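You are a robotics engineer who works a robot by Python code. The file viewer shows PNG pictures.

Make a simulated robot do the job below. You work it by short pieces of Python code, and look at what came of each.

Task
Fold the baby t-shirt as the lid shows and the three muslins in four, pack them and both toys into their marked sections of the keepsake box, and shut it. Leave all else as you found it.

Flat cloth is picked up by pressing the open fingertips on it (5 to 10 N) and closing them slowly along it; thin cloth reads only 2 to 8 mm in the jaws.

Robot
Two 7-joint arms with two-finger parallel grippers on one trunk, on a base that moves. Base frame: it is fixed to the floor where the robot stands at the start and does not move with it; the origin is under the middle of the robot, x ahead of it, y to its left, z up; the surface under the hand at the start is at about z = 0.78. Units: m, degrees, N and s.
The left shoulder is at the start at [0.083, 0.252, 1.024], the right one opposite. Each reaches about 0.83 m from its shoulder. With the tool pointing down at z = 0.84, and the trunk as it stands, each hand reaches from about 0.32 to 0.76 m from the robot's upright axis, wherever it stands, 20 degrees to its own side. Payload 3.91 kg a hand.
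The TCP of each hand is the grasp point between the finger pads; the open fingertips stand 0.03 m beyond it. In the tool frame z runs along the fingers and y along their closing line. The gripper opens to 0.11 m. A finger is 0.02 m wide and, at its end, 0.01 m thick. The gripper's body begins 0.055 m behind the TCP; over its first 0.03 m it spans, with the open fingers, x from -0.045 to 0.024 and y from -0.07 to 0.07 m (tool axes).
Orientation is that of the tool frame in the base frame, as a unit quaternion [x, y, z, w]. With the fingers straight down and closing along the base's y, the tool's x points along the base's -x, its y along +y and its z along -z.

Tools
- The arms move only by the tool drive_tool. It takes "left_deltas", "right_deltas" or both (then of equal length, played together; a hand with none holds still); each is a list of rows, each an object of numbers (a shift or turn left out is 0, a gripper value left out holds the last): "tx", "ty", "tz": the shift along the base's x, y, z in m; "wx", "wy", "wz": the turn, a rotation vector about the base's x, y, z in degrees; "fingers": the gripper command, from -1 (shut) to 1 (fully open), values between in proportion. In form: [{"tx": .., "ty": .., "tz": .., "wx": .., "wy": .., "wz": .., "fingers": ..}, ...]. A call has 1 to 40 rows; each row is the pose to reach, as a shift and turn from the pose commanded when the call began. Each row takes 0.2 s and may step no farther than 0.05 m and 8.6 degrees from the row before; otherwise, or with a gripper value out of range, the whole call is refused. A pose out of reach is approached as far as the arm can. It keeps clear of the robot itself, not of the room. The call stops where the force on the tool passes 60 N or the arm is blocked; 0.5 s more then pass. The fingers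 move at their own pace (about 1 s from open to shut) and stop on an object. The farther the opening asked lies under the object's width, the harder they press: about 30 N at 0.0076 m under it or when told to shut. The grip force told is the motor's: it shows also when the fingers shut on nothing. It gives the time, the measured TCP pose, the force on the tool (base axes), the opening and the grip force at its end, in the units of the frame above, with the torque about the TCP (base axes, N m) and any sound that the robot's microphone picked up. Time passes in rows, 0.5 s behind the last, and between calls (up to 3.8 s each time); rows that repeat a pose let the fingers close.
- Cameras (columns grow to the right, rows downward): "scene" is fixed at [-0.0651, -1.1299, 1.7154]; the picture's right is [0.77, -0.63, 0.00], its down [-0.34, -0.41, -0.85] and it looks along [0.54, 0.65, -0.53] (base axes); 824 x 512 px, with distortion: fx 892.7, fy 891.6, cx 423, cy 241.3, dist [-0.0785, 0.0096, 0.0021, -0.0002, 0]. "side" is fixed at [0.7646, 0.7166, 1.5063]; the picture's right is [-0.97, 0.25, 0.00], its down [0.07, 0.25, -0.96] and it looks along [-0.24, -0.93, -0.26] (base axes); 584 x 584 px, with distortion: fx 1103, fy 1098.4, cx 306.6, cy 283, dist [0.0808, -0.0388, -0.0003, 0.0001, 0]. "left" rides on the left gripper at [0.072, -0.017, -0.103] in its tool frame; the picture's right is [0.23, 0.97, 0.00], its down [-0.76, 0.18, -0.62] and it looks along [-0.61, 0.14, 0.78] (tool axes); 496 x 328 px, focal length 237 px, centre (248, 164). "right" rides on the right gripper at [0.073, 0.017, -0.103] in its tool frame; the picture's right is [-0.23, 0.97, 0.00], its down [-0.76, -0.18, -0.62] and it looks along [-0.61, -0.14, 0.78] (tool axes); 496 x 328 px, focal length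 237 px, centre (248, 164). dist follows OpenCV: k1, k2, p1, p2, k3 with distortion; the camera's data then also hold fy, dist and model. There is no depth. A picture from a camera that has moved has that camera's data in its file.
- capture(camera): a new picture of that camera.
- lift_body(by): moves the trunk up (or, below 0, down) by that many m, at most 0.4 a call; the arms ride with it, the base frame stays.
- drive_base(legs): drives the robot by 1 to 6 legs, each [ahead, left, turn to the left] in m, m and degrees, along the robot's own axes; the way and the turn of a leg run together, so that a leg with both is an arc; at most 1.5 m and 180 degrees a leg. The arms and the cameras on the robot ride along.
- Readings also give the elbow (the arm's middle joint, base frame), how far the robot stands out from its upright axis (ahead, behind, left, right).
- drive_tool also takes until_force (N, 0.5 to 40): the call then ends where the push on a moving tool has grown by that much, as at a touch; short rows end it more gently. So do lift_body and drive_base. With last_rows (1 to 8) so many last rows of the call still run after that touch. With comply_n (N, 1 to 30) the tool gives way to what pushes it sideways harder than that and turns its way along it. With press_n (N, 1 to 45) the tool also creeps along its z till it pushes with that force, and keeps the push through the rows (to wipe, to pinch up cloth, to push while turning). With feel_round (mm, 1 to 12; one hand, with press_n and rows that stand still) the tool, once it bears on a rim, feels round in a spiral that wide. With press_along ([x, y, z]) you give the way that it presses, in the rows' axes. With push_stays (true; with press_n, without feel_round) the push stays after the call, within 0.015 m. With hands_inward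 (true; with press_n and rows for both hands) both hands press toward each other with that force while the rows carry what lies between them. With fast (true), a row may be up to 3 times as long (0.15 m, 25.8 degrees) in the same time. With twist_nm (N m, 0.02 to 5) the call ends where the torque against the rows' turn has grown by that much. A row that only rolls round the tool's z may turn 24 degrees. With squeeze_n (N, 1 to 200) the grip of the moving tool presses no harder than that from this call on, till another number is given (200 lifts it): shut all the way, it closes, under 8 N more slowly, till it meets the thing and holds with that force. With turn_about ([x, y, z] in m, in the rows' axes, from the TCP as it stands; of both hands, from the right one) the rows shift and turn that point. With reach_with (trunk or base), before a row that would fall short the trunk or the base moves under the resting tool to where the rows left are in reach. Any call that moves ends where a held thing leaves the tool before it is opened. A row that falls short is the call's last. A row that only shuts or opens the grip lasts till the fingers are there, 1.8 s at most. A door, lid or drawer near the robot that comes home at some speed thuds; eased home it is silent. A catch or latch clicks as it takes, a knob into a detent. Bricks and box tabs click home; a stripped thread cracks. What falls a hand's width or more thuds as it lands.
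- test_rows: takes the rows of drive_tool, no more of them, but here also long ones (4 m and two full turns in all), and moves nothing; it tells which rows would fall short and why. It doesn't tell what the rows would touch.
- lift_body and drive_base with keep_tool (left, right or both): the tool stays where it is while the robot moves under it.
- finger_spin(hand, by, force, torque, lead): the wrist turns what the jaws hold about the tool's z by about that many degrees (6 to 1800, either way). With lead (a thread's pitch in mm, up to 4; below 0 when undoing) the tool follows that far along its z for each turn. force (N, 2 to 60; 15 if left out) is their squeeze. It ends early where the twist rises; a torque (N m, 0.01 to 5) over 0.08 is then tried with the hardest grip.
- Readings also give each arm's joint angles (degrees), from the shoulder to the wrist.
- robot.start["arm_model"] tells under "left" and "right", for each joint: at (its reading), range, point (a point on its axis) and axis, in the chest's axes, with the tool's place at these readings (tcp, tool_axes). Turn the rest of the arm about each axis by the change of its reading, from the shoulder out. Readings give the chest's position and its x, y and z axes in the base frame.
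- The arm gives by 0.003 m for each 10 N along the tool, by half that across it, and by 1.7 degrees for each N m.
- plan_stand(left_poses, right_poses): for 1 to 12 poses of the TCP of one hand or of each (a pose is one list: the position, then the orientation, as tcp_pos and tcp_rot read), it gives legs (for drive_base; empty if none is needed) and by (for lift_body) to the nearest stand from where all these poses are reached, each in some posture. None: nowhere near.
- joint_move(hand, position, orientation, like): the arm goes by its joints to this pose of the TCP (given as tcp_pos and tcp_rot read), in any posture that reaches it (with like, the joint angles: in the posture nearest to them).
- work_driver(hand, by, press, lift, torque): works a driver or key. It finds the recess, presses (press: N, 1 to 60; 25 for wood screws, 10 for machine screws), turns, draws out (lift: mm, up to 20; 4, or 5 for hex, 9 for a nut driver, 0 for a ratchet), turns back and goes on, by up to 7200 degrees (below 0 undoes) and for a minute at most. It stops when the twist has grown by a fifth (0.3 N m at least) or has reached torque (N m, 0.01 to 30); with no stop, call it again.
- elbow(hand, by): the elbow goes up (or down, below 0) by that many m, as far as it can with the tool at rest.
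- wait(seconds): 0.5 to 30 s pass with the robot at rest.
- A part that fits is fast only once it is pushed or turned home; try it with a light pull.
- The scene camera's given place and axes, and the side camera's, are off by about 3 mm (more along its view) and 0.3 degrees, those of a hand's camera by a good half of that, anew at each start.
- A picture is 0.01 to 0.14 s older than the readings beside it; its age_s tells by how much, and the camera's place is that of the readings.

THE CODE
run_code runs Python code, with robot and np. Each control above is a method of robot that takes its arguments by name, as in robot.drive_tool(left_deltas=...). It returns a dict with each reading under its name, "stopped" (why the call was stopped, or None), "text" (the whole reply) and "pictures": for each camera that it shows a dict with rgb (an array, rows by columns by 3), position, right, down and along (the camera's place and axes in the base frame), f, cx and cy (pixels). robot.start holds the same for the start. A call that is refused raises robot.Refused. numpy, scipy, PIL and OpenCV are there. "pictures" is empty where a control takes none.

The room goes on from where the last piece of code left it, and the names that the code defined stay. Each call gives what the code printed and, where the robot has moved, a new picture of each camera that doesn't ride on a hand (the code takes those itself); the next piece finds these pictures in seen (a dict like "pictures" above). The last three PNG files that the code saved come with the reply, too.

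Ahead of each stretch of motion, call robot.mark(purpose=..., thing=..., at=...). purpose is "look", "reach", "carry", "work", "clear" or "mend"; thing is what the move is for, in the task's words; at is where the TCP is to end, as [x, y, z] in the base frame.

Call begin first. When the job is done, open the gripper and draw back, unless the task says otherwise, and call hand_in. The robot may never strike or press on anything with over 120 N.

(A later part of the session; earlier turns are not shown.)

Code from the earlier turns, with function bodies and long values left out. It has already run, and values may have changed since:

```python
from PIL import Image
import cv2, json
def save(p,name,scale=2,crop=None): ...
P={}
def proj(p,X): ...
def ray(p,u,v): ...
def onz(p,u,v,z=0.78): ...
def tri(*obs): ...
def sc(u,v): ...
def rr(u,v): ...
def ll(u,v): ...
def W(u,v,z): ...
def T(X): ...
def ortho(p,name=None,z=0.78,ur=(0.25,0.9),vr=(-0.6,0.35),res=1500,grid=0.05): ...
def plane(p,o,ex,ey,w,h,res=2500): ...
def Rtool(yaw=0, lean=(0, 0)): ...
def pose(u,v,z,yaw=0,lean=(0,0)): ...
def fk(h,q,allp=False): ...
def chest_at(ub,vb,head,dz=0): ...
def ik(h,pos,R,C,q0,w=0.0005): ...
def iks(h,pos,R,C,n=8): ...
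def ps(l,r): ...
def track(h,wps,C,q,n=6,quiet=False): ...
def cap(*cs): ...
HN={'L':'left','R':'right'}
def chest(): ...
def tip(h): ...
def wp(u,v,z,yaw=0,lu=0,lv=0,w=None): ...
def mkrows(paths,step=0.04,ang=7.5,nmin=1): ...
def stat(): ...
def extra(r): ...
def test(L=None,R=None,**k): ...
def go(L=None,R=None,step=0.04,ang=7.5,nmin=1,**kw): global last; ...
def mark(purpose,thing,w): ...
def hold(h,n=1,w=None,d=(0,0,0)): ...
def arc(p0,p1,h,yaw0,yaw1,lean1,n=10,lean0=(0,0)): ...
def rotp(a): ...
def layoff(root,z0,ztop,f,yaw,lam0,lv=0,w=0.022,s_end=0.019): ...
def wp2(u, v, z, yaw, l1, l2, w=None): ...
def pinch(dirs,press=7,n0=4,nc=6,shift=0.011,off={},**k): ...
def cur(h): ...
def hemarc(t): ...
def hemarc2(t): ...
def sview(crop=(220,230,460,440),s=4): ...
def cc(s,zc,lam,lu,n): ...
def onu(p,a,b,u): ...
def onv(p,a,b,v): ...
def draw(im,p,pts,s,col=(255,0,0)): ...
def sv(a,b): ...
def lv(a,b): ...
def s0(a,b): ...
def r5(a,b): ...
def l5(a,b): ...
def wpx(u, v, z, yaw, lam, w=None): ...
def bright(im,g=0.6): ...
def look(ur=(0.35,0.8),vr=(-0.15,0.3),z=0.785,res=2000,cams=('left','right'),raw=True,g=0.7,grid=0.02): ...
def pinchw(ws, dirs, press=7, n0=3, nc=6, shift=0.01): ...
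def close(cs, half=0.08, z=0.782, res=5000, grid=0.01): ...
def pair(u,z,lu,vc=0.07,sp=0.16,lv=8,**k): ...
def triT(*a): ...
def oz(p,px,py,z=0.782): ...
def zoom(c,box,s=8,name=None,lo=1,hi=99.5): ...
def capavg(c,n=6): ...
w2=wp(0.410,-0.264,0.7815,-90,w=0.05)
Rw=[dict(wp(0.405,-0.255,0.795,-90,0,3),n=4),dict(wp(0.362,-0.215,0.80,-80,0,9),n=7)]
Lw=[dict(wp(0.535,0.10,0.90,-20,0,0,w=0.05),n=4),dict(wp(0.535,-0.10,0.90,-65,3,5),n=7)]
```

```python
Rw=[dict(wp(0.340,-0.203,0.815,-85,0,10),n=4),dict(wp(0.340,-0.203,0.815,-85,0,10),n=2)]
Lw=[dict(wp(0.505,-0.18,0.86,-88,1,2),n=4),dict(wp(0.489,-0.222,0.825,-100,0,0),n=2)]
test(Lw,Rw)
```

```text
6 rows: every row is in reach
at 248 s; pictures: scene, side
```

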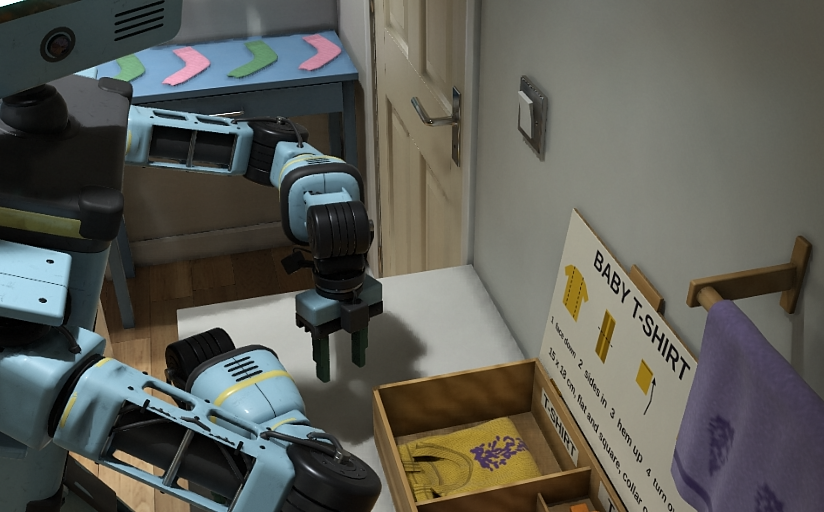

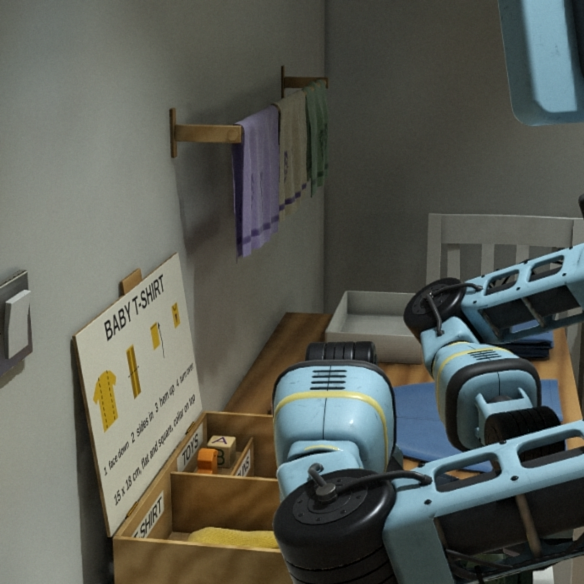

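```python
go(L=Lw,R=Rw)
close({'left':(0.49,-0.24),'right':(0.49,-0.24)},half=0.08,z=0.782,res=5000)
```

```text
t 249.7 stopped None
L tip [ 0.4885 -0.2223  0.8246] w 0.0491 F [-0.1  0.4  0.3] q [87.9, -8.4, -93.8, 84.8, 67.6, -87.6, -5.5] el [0.48 0.09 1.07]
R tip [ 0.3407 -0.2034  0.8151] w 0.0026 F [ 0.4 -0.2  0.2] q [85.0, 23.4, -108.1, 138.2, -121.5, 98.9, 23.7] el [ 0.47 -0.45  1.05]
  >> left joints allow a turn about the tool's z of: [170.0, -80.0]
  >> right joints allow a turn about the tool's z of: [160.0, -40.0]
at 250 s; pictures: scene, side, raw.png, ort.png
```

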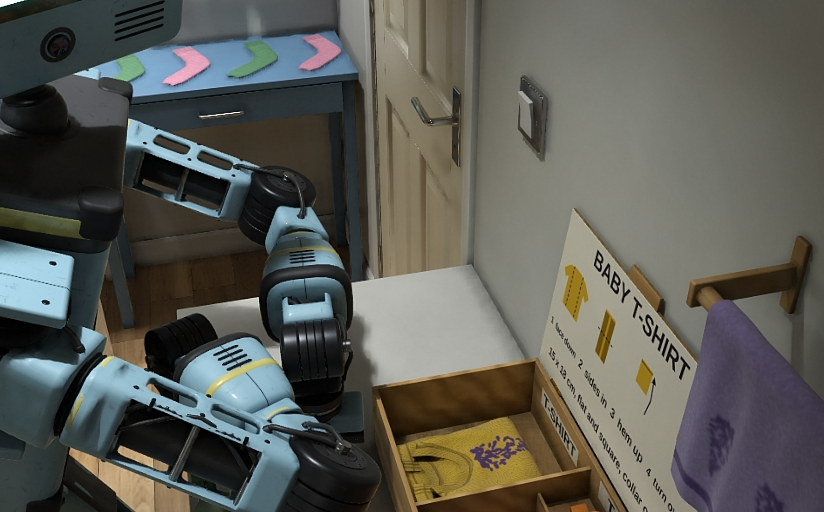

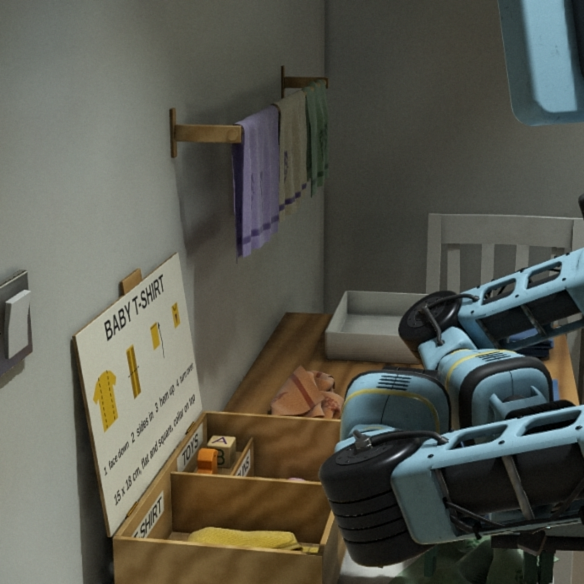

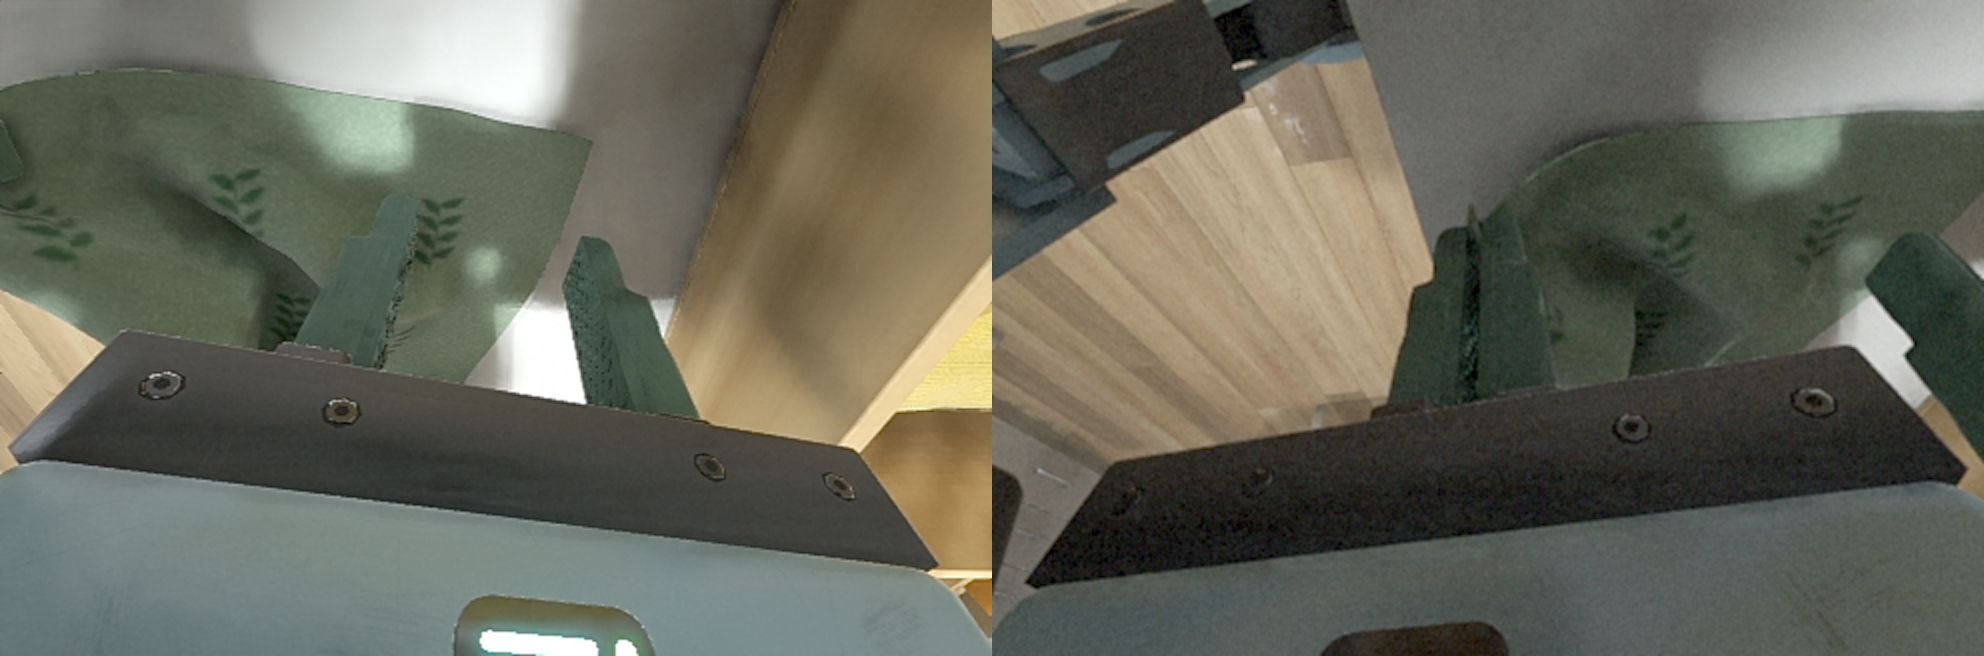

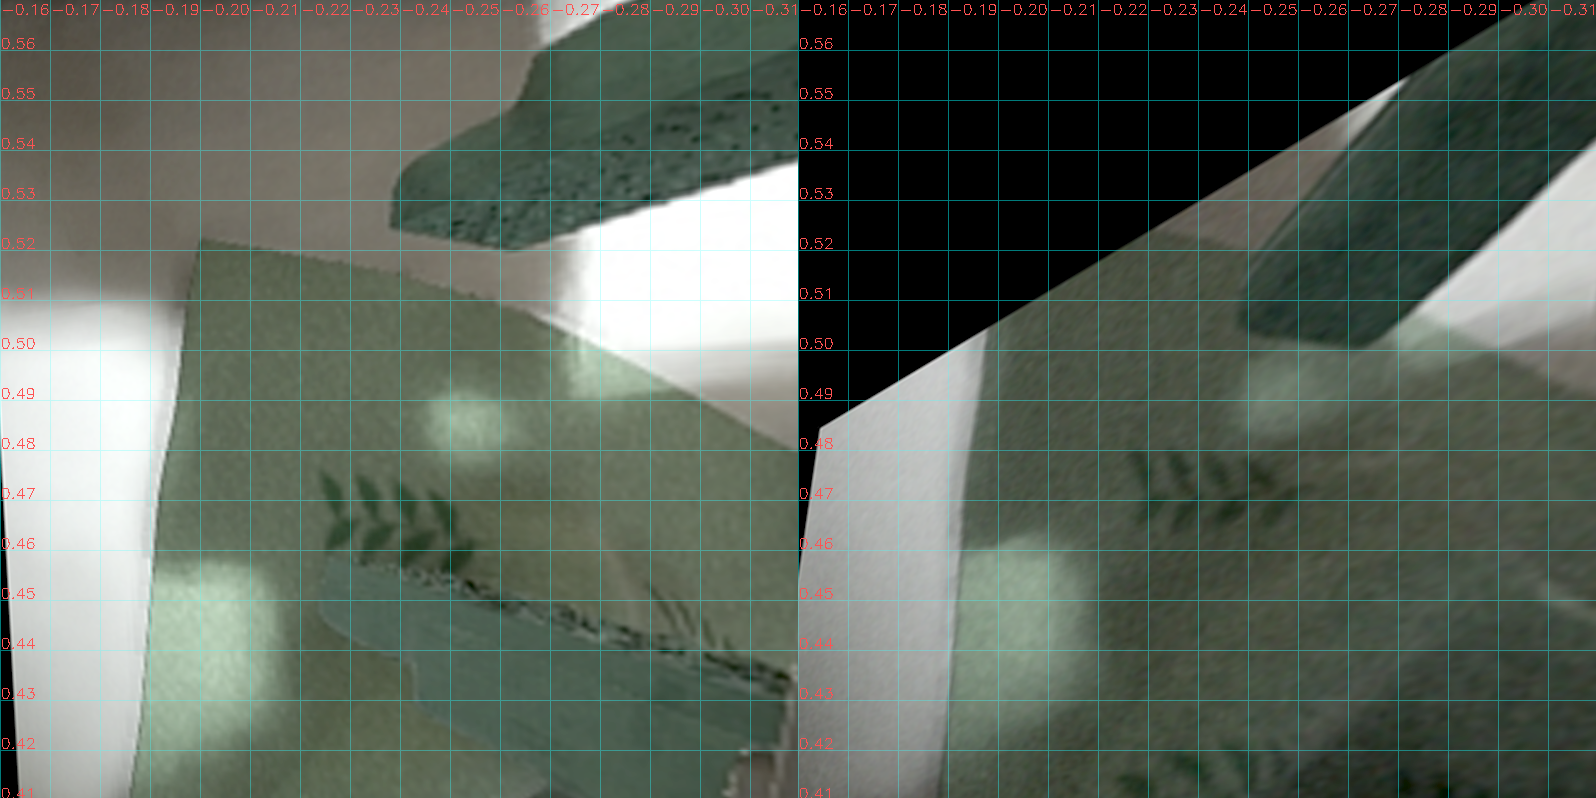

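```python
w2=wp(0.4905,-0.2075,0.7815,-99.5,w=0.05)
mark('reach','green muslin',w2)
go(L=[dict(wp(0.4903,-0.209,0.795,-99.5,w=0.05),n=2),dict(w2,n=2)])
pinchw({'L':w2},{'L':(-0.986,0.165)},press=7,n0=3,nc=8,shift=0.006)
close({'left':(0.47,-0.24),'right':(0.47,-0.24)},half=0.08,z=0.782,res=5000)
```

```text
t 250.7 stopped None
L tip [ 0.4912 -0.2076  0.7825] w 0.0491 F [-0.4 -0.2  3. ] q [85.1, -6.4, -97.3, 83.1, 65.6, -83.1, -6.8] el [0.48 0.1  1.05]
R tip [ 0.3407 -0.2034  0.8151] w 0.0026 F [ 0.6 -0.5  0.2] q [85.0, 23.4, -108.2, 138.1, -121.5, 98.9, 23.7] el [ 0.47 -0.45  1.05]
  >> left joints allow a turn about the tool's z of: [170.0, -200.0]
t 255.3 stopped None
L tip [ 0.4832 -0.2068  0.7795] w 0.0024 F [-2.7  0.6  7.7] q [84.7, -6.4, -97.5, 84.4, 65.1, -83.8, -5.2] el [0.48 0.1  1.05]
R tip [ 0.3412 -0.2034  0.815 ] w 0.0026 F [ 3.  -0.3 -0.1] q [85.0, 23.4, -108.2, 138.1, -121.7, 98.9, 23.7] el [ 0.47 -0.45  1.05]
  >> left_mean force: [-2.05, 1.08, 6.21]
  >> right_mean force: [2.59, -1.54, -0.17]
  >> left joints allow a turn about the tool's z of: [170.0, -200.0]
at 255 s; pictures: scene, side, raw.png, ort.png
```

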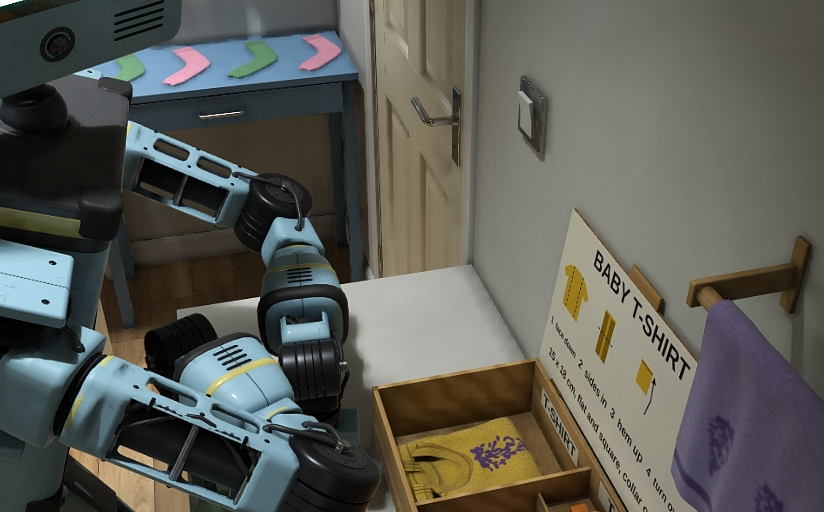

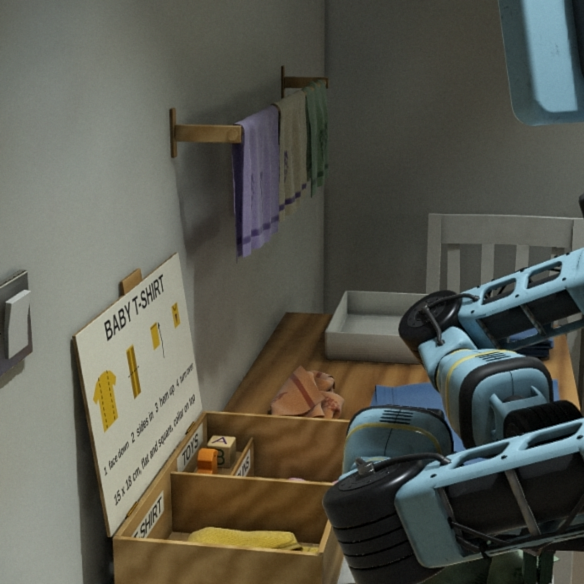

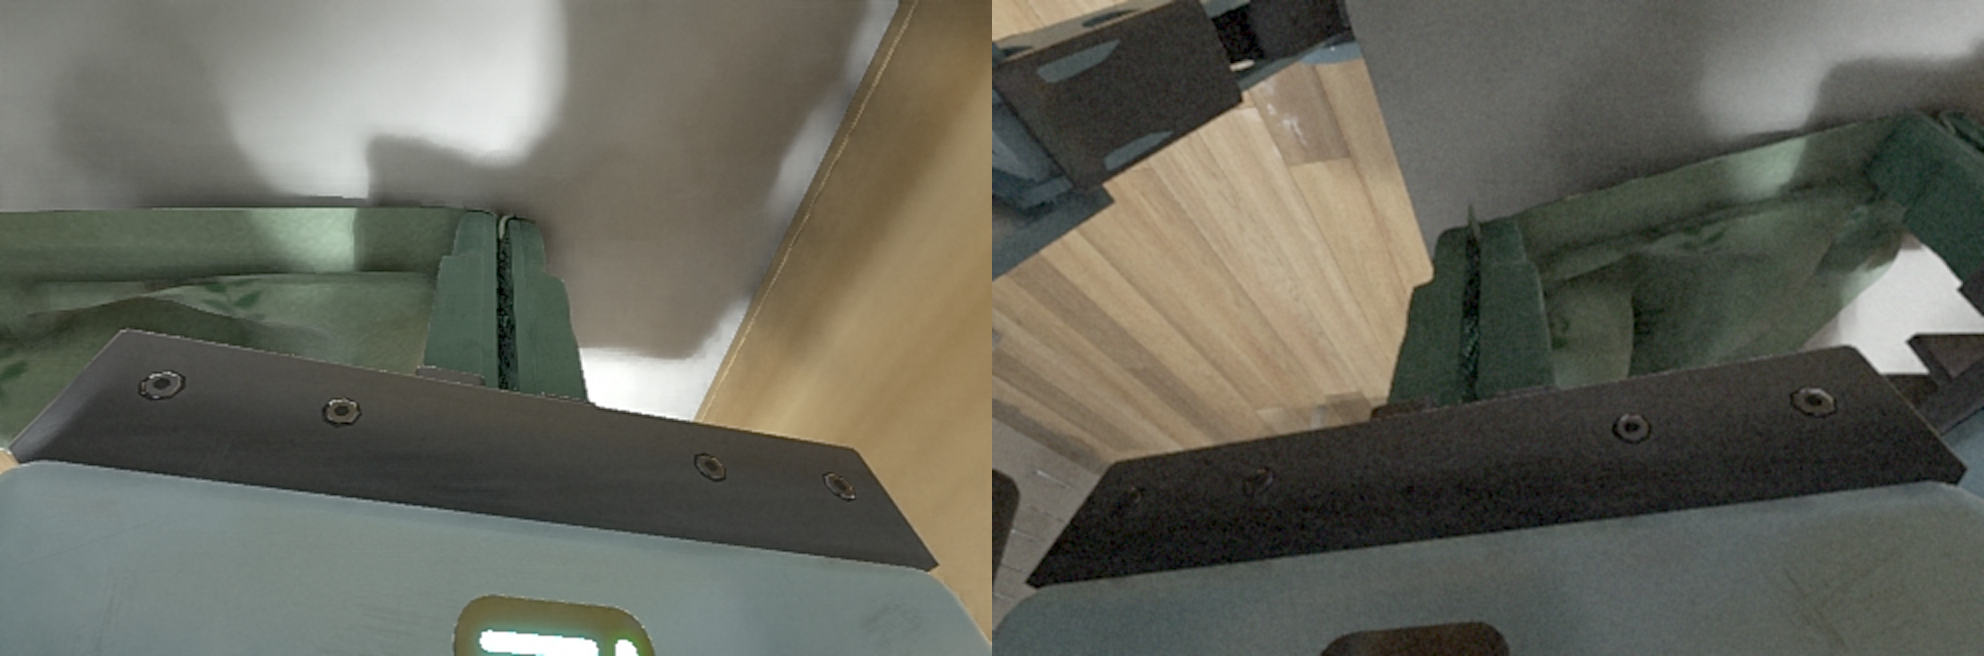

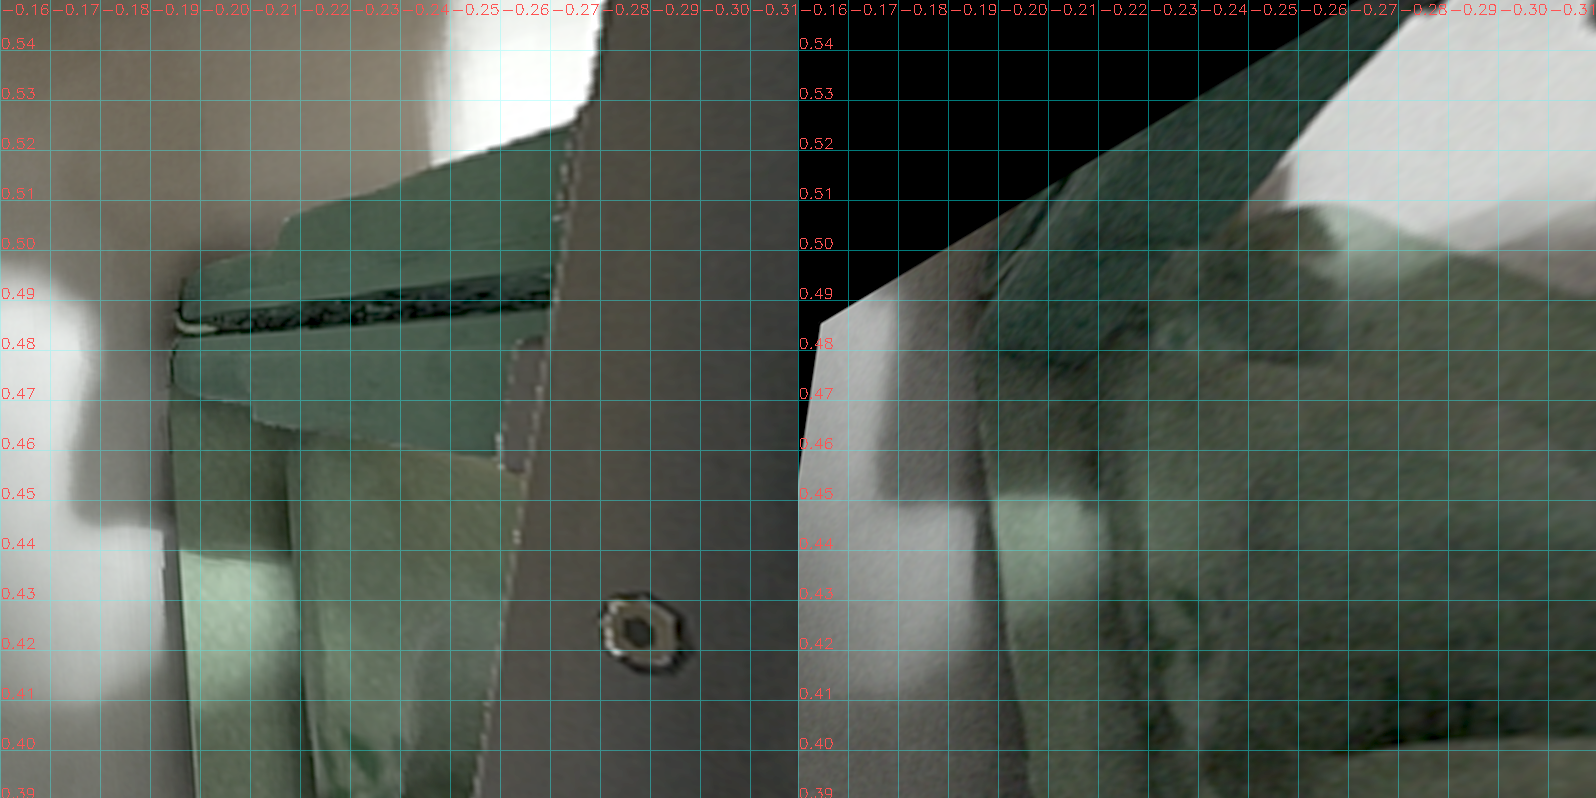

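```python
def pairT(u,v,z,th,lam,sp=0.150,lo=8,dzR=0,**k):
    # th: direction from R to L; lam: lean toward the cloth's side (right of that direction)
    d=np.array([np.cos(np.radians(th)),np.sin(np.radians(th))]);n=np.array([d[1],-d[0]])
    pl=np.array([u-0.008,v])+d*sp/2;pr=np.array([u,v])-d*sp/2
    ll=n*lam+d*lo;lr=n*lam-d*lo
    return dict(wp(pl[0],pl[1],z,th-90,ll[0],ll[1]),**k),dict(wp(pr[0],pr[1],z+dzR,th-90,lr[0],lr[1]),**k)
path=[pairT(0.425,-0.185,0.83,6,-6,lo=3,dzR=0.01),pairT(0.45,-0.12,0.92,30,0,lo=6),pairT(0.45,-0.02,1.01,62,14),pairT(0.39,0.07,1.065,90,25)]
Lw=[a for a,b in path];Rw=[b for a,b in path]
test(Lw,Rw)
```

```text
17 rows: right hand would fall short: row 6 (row 6: joint 4 at its end (1 is at the shoulder); short by 0.011 m and 3.0 degrees; another posture of the arm reaches the last pose; with reach_with the robot looks for a place from which the rows are in reach)
at 255 s; pictures: scene, side
```

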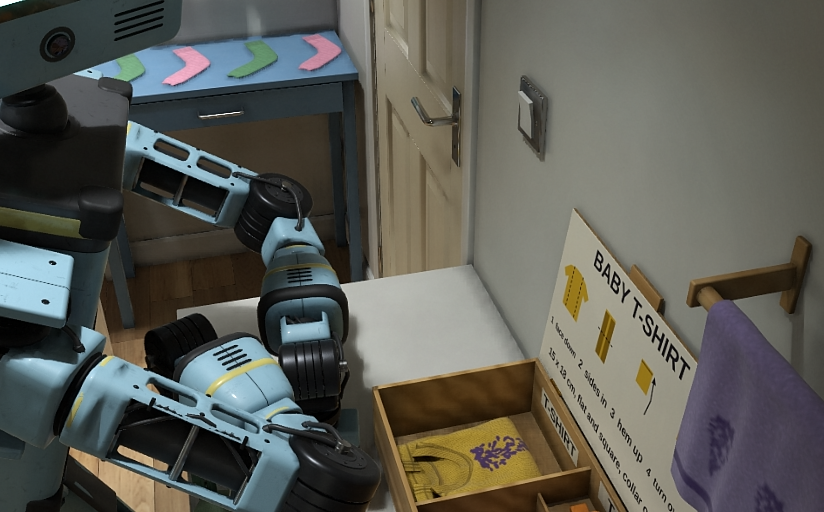

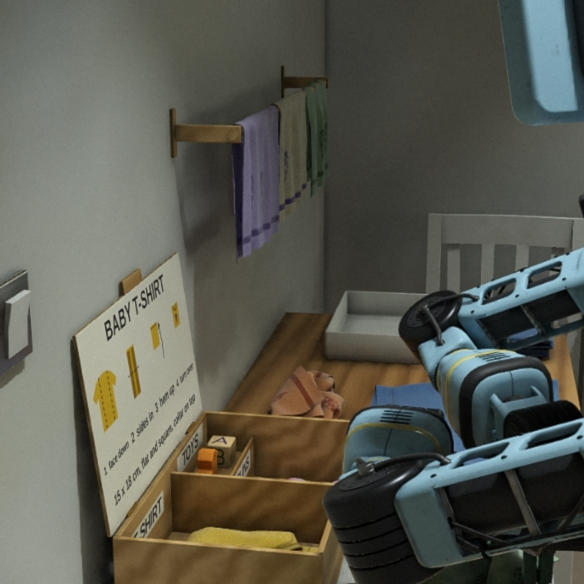

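```python
def ok(L=None,R=None,**k):
    rows,_=mkrows({h:p for h,p in (('L',L),('R',R)) if p},**k)
    x=robot.test_rows(**{HN[h]+'_deltas':rows[h] for h in rows});t=x['text']
    good='every row is in reach' in t
    if not good: print(len(list(rows.values())[0]),'rows:',t)
    return good
path=[pairT(0.427,-0.183,0.83,6,-7,lo=3,dzR=0.01),pairT(0.468,-0.11,0.92,30,-3,lo=6),pairT(0.455,-0.015,1.01,62,14),pairT(0.39,0.07,1.065,90,25)]
Lw=[a for a,b in path];Rw=[b for a,b in path]
if ok(Lw,Rw):
    mark('carry','green muslin',Lw[-1])
    go(L=Lw,R=Rw)
    cap('left','right','scene')
    Image.fromarray(bright(np.hstack([cv2.resize(P[c]['rgb'],(992,656),interpolation=cv2.INTER_CUBIC) for c in ('left','right')]))).save('raw.png')
    sview((100,150,480,480),3)
```

```text
t 259.8 stopped None
L tip [0.3829 0.1464 1.0651] w 0.0024 F [-0.4 -0.4 -0.2] q [106.4, 64.0, -70.4, 135.5, 127.2, -101.3, 77.9] el [0.36 0.45 1.19]
R tip [ 0.3892 -0.005   1.065 ] w 0.0026 F [-0.1 -0.4  1. ] q [104.5, 2.6, -72.6, 106.4, -68.3, 93.7, -73.1] el [ 0.52 -0.33  1.17]
  >> left joints allow a turn about the tool's z of: [260.0, -100.0]
  >> right joints allow a turn about the tool's z of: [300.0, -100.0]
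at 261 s; pictures: scene, side, raw.png, s.png
```

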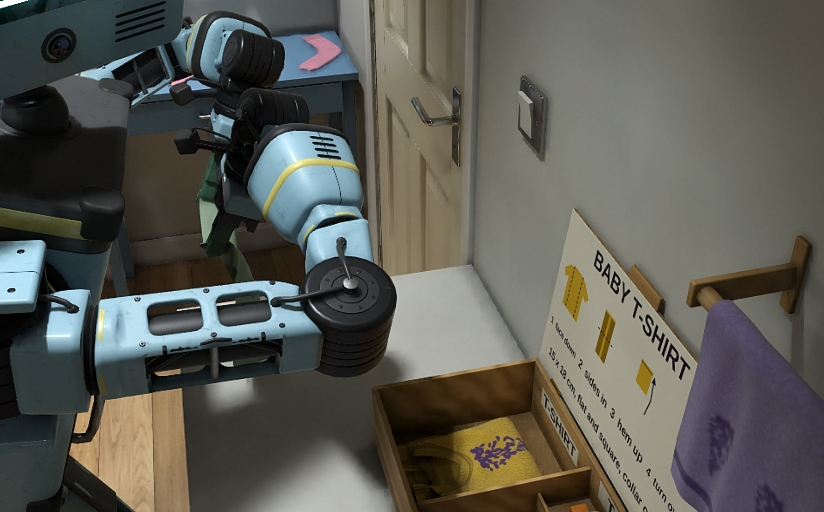

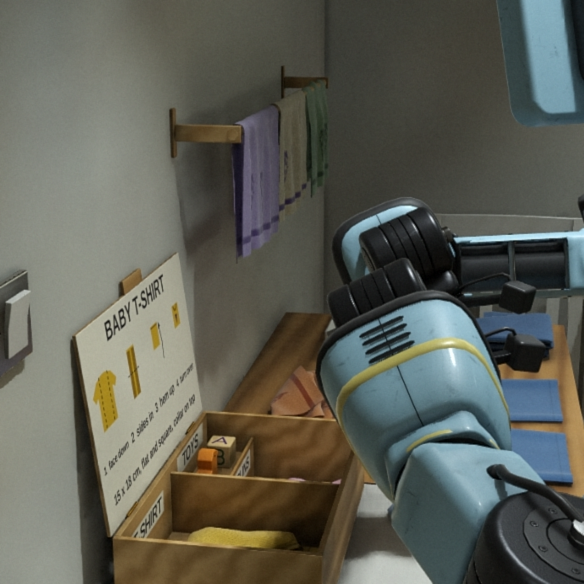

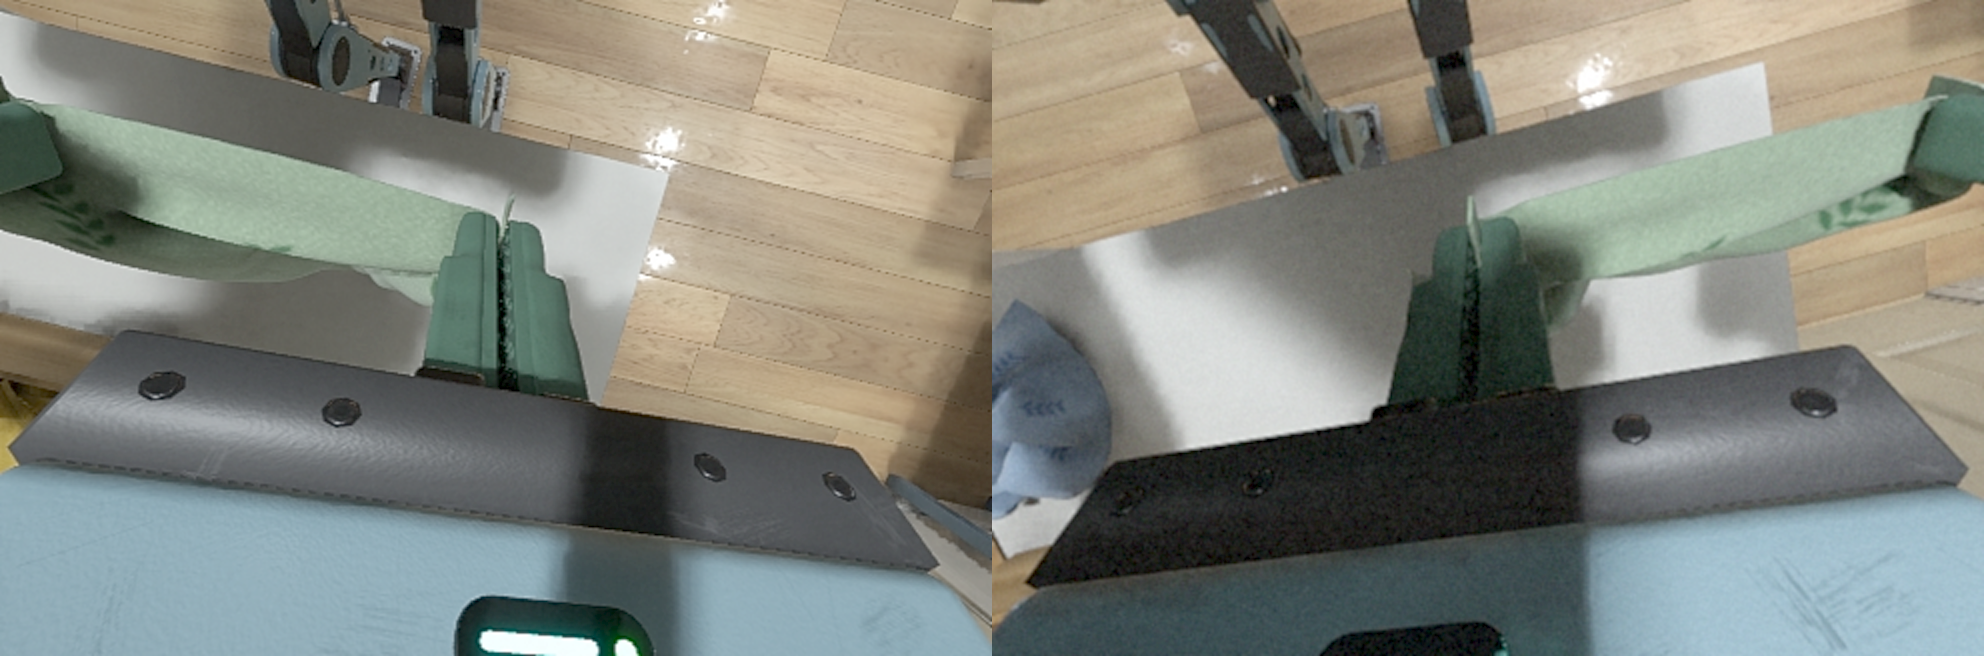

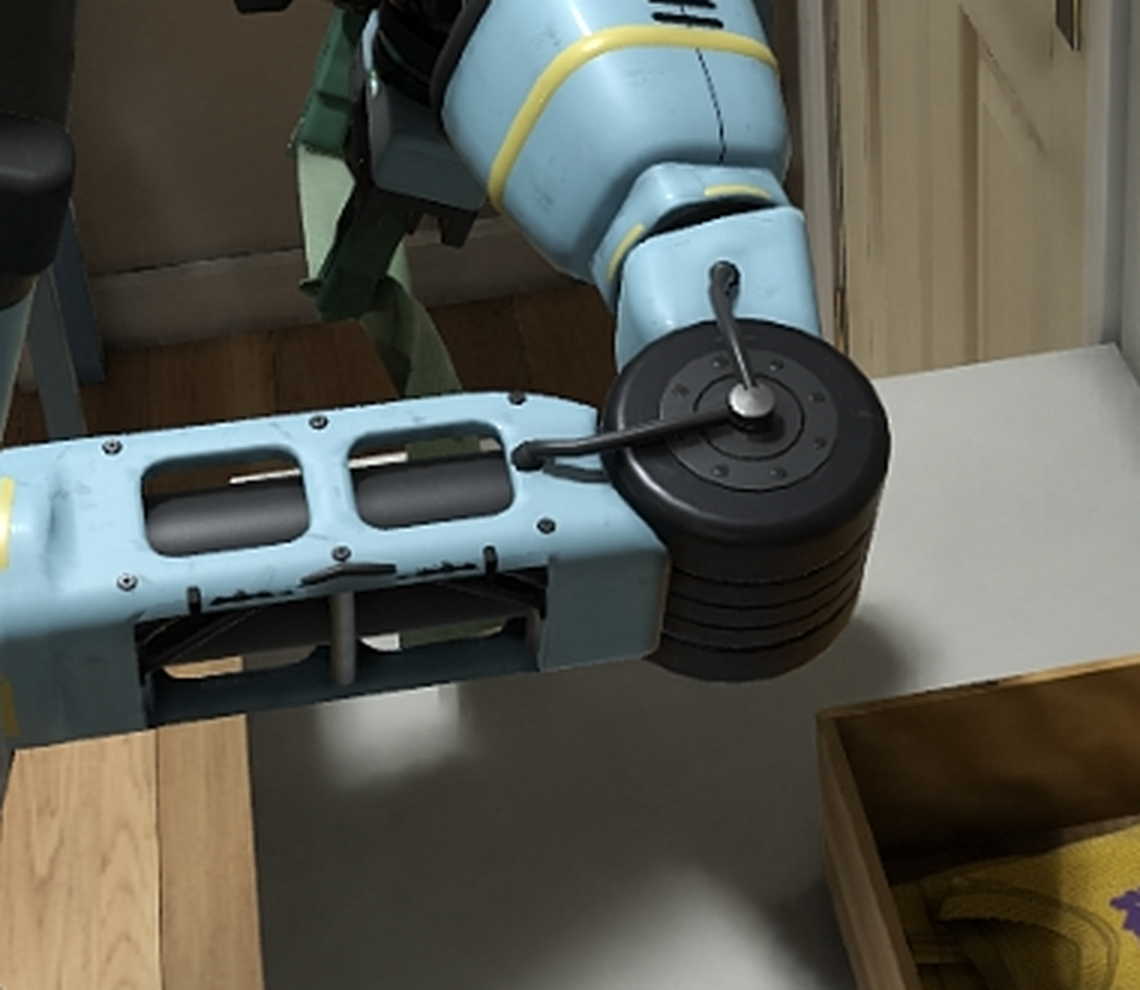

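```python
path=[pairT(0.385,0.07,1.035,90,25,n=2),pairT(0.435,0.07,1.005,90,22,n=3),pairT(0.49,0.07,0.97,90,18,n=3),pairT(0.545,0.07,0.93,90,14,n=3),pairT(0.59,0.07,0.895,90,10,n=3)]
Lw=[a for a,b in path];Rw=[b for a,b in path]
if ok(Lw,Rw):
    mark('work','green muslin',Lw[-1])
    go(L=Lw,R=Rw)
    look(ur=(0.42,0.74),vr=(-0.12,0.26),z=0.782,res=2400,cams=('left','right'))
    sview((200,200,500,460),4)
```

```text
t 265.5 stopped None
L tip [0.5813 0.1441 0.8944] w 0.0024 F [-0.4 -0.1  0.3] q [92.9, 50.4, -81.3, 103.8, 90.8, -87.6, 52.4] el [0.41 0.4  1.13]
R tip [ 0.5896 -0.0052  0.8948] w 0.0026 F [-0.2 -0.3  0.5] q [96.7, 1.6, -85.8, 74.8, -92.3, 85.7, -107.7] el [ 0.51 -0.32  1.12]
  >> left joints allow a turn about the tool's z of: [220.0, -120.0]
  >> right joints allow a turn about the tool's z of: [280.0, -60.0]
at 266 s; pictures: scene, side, raw.png, ort.png, s.png
```

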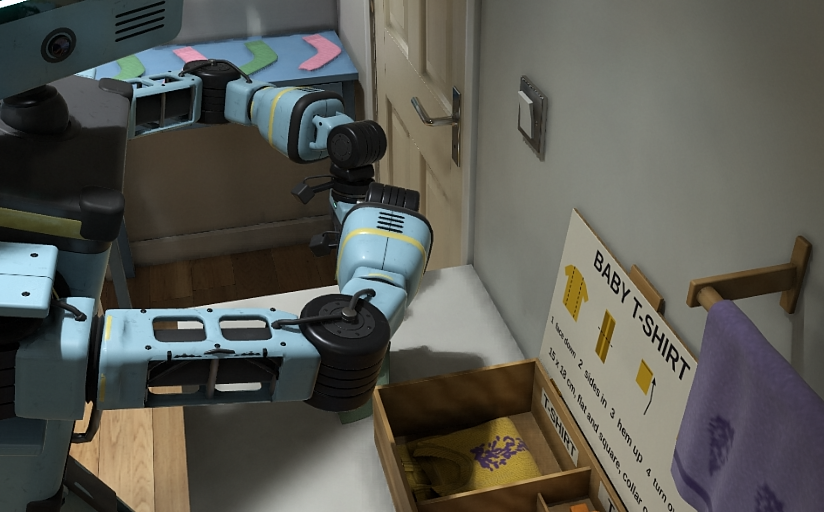

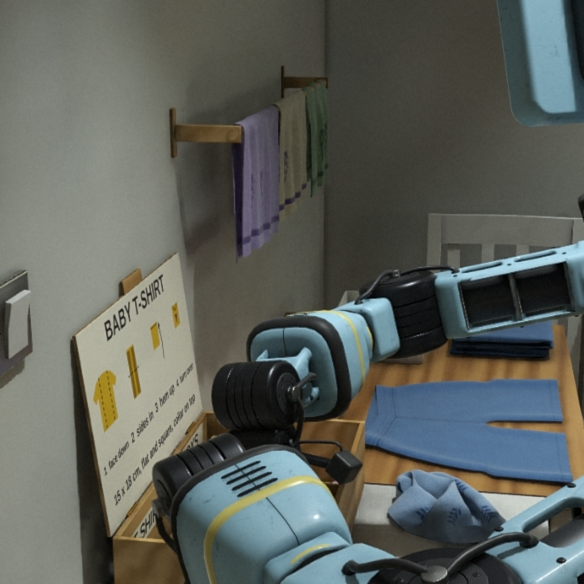

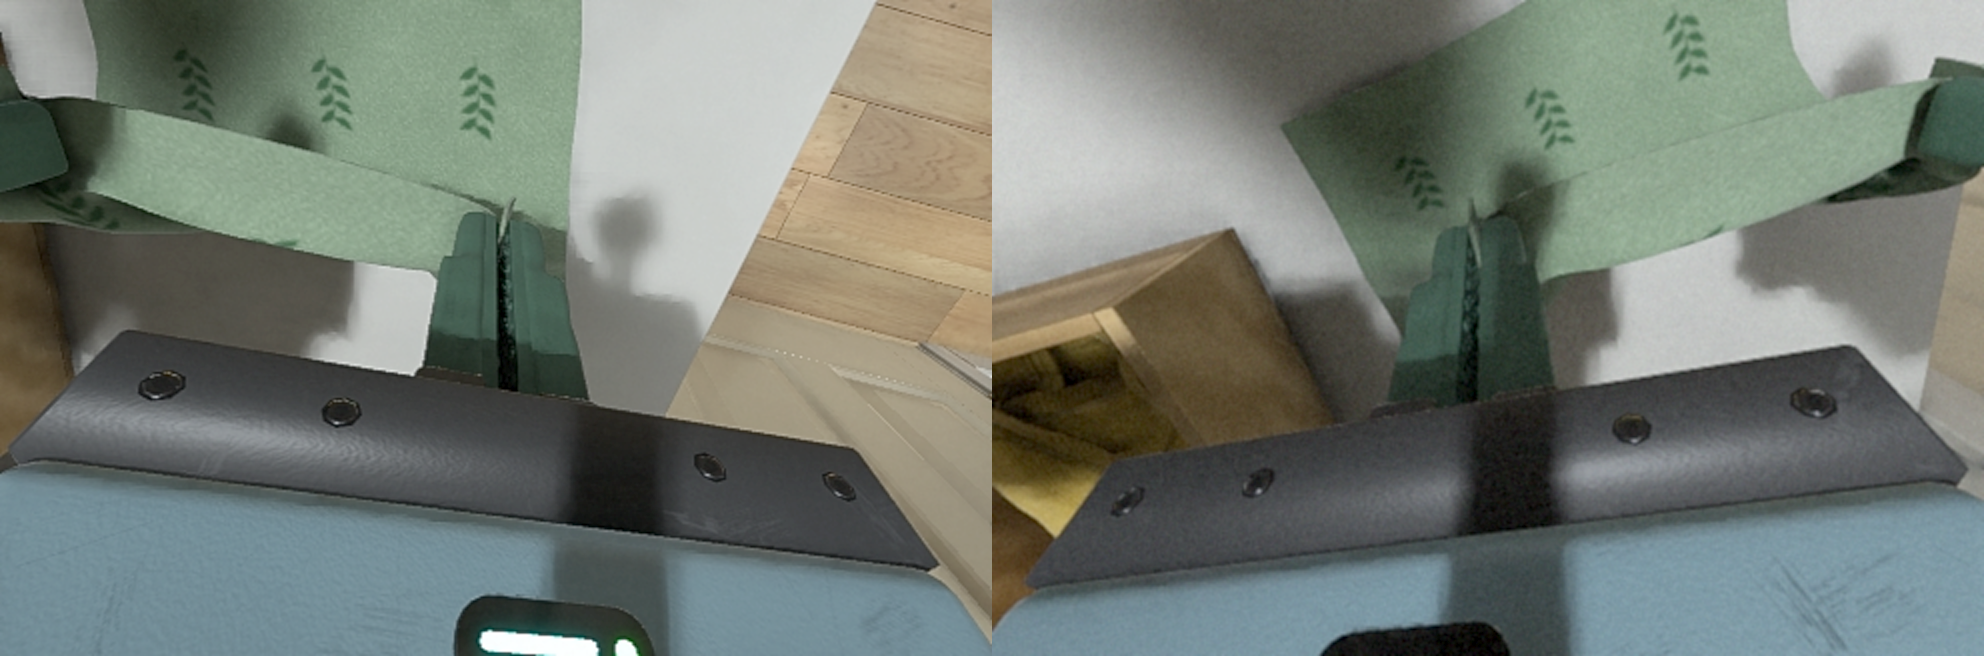

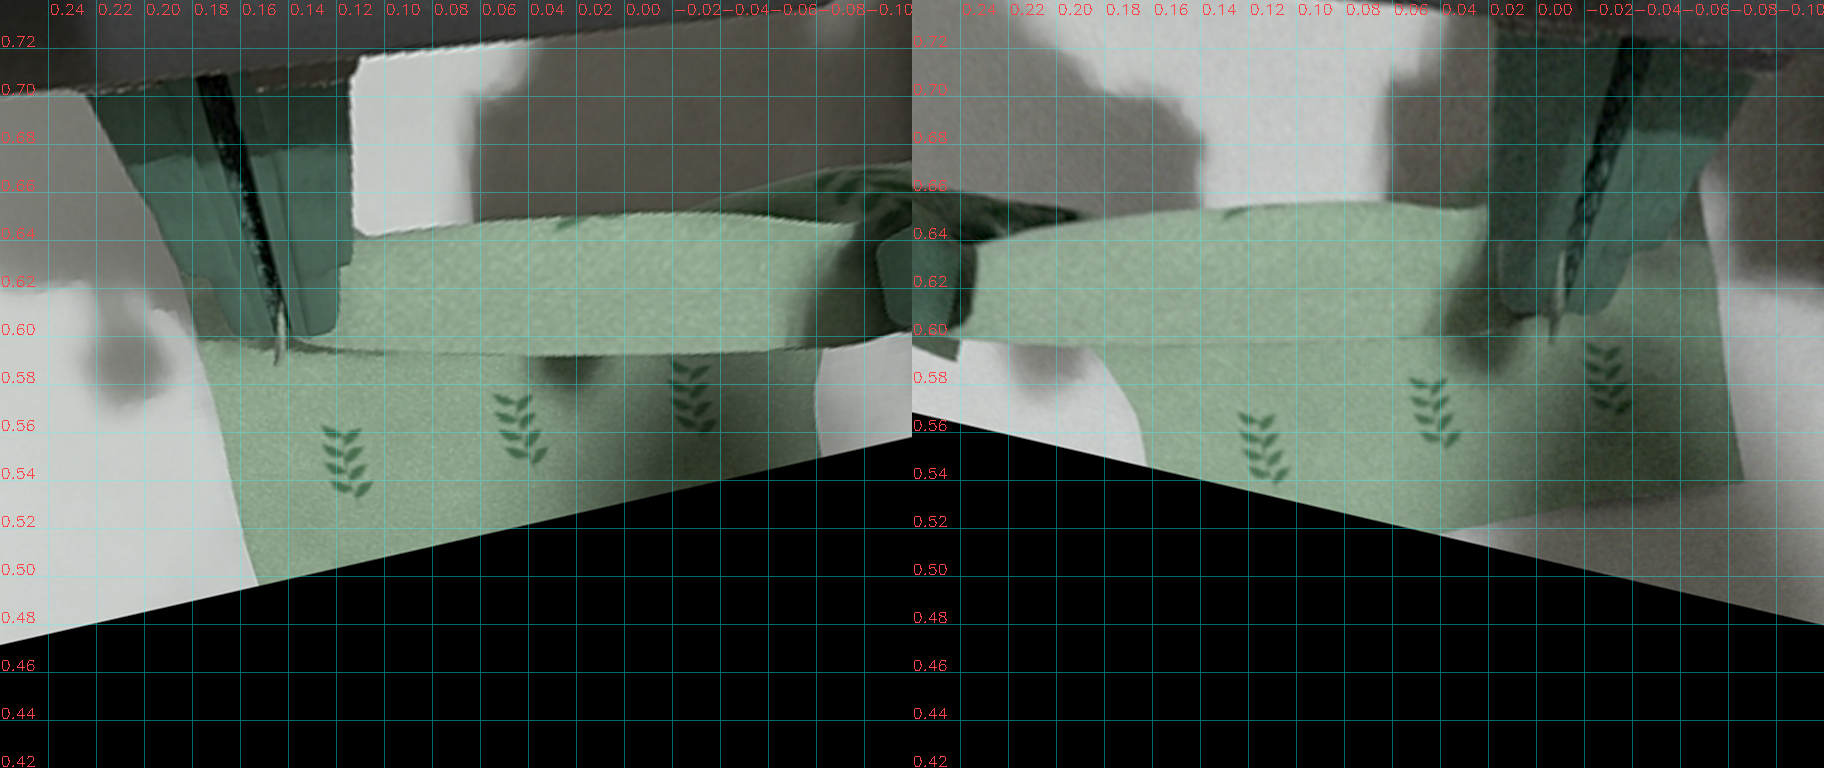

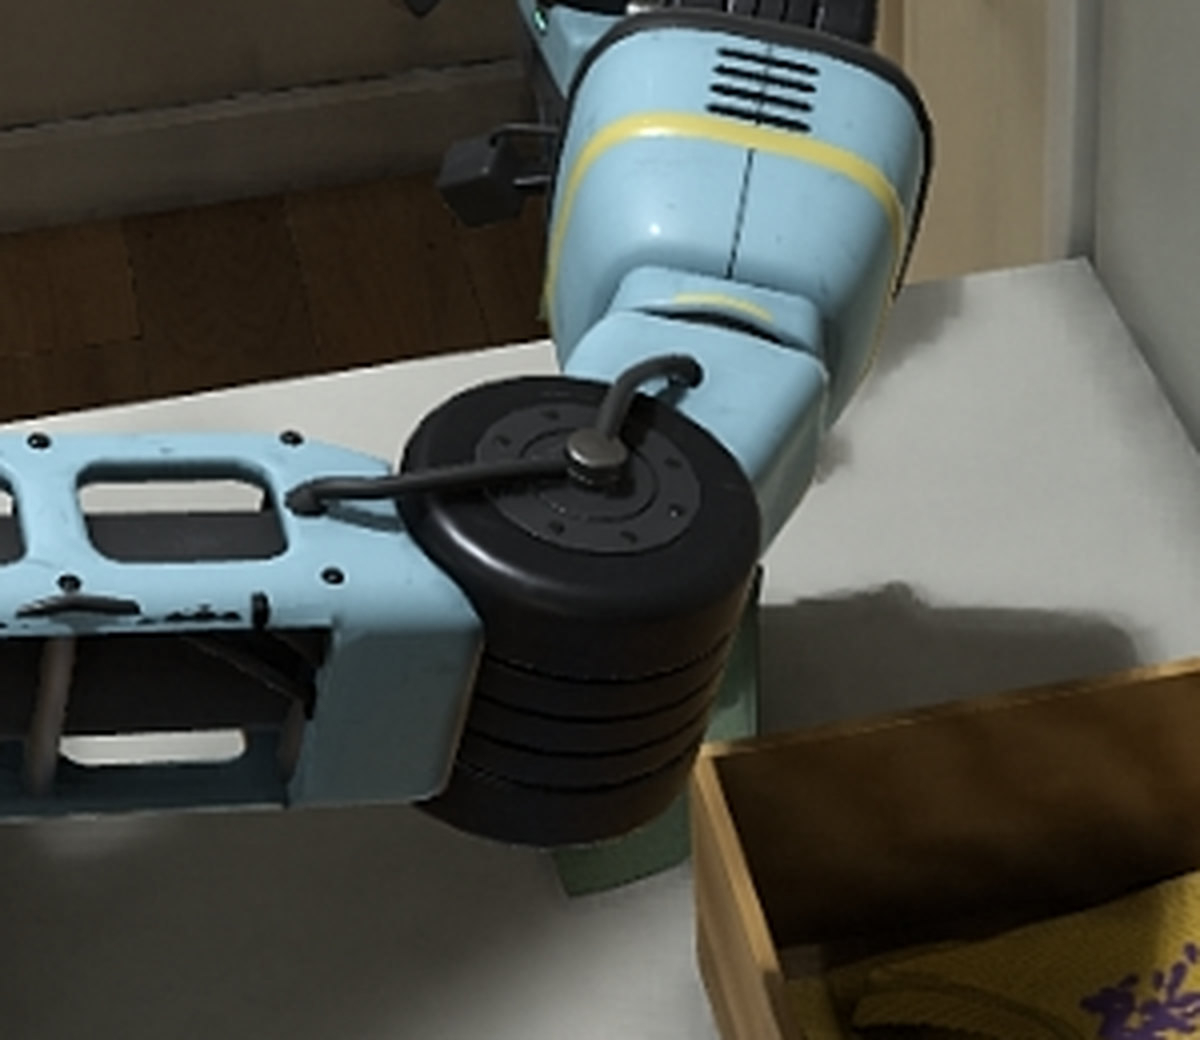

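```python
def wpo(u,v,z,yaw,lo,lam=0,**k):
    # lo: lean along the closing line (+ = left), lam: lean away from the camera side
    a=np.radians(yaw);e=np.array([-np.sin(a),np.cos(a)]);m=np.array([np.cos(a),np.sin(a)]);l=e*lo+m*lam
    w=k.pop('w',None)
    return dict(wp(u,v,z,yaw,l[0],l[1],w=w),**k)
Lw=[wpo(0.555,0.125,0.855,5,6,6,n=3),wpo(0.513,0.105,0.808,10.4,3,0,n=4)]
Rw=[wpo(0.577,-0.023,0.855,5,-6,6,n=3),wpo(0.547,-0.041,0.808,10.4,-3,0,n=4)]
if ok(Lw,Rw):
    mark('work','green muslin',Lw[-1])
    go(L=Lw,R=Rw)
    look(ur=(0.42,0.68),vr=(-0.12,0.2),z=0.782,res=3000,cams=('left','right'))
    sview((200,240,460,460),4)
```

```text
t 267.5 stopped None
L tip [0.5132 0.1052 0.809 ] w 0.0024 F [-0.1  0.   0.3] q [82.8, 49.9, -89.3, 121.0, 64.4, -78.4, 83.6] el [0.4  0.4  1.08]
R tip [ 0.5475 -0.0407  0.8078] w 0.0026 F [ 0.1 -0.  -0.2] q [91.6, 7.2, -97.0, 90.7, -108.5, 78.2, -104.7] el [ 0.5  -0.35  1.08]
  >> left joints allow a turn about the tool's z of: [270.0, -90.0]
  >> right joints allow a turn about the tool's z of: [310.0, -70.0]
at 268 s; pictures: scene, side, raw.png, ort.png, s.png
```

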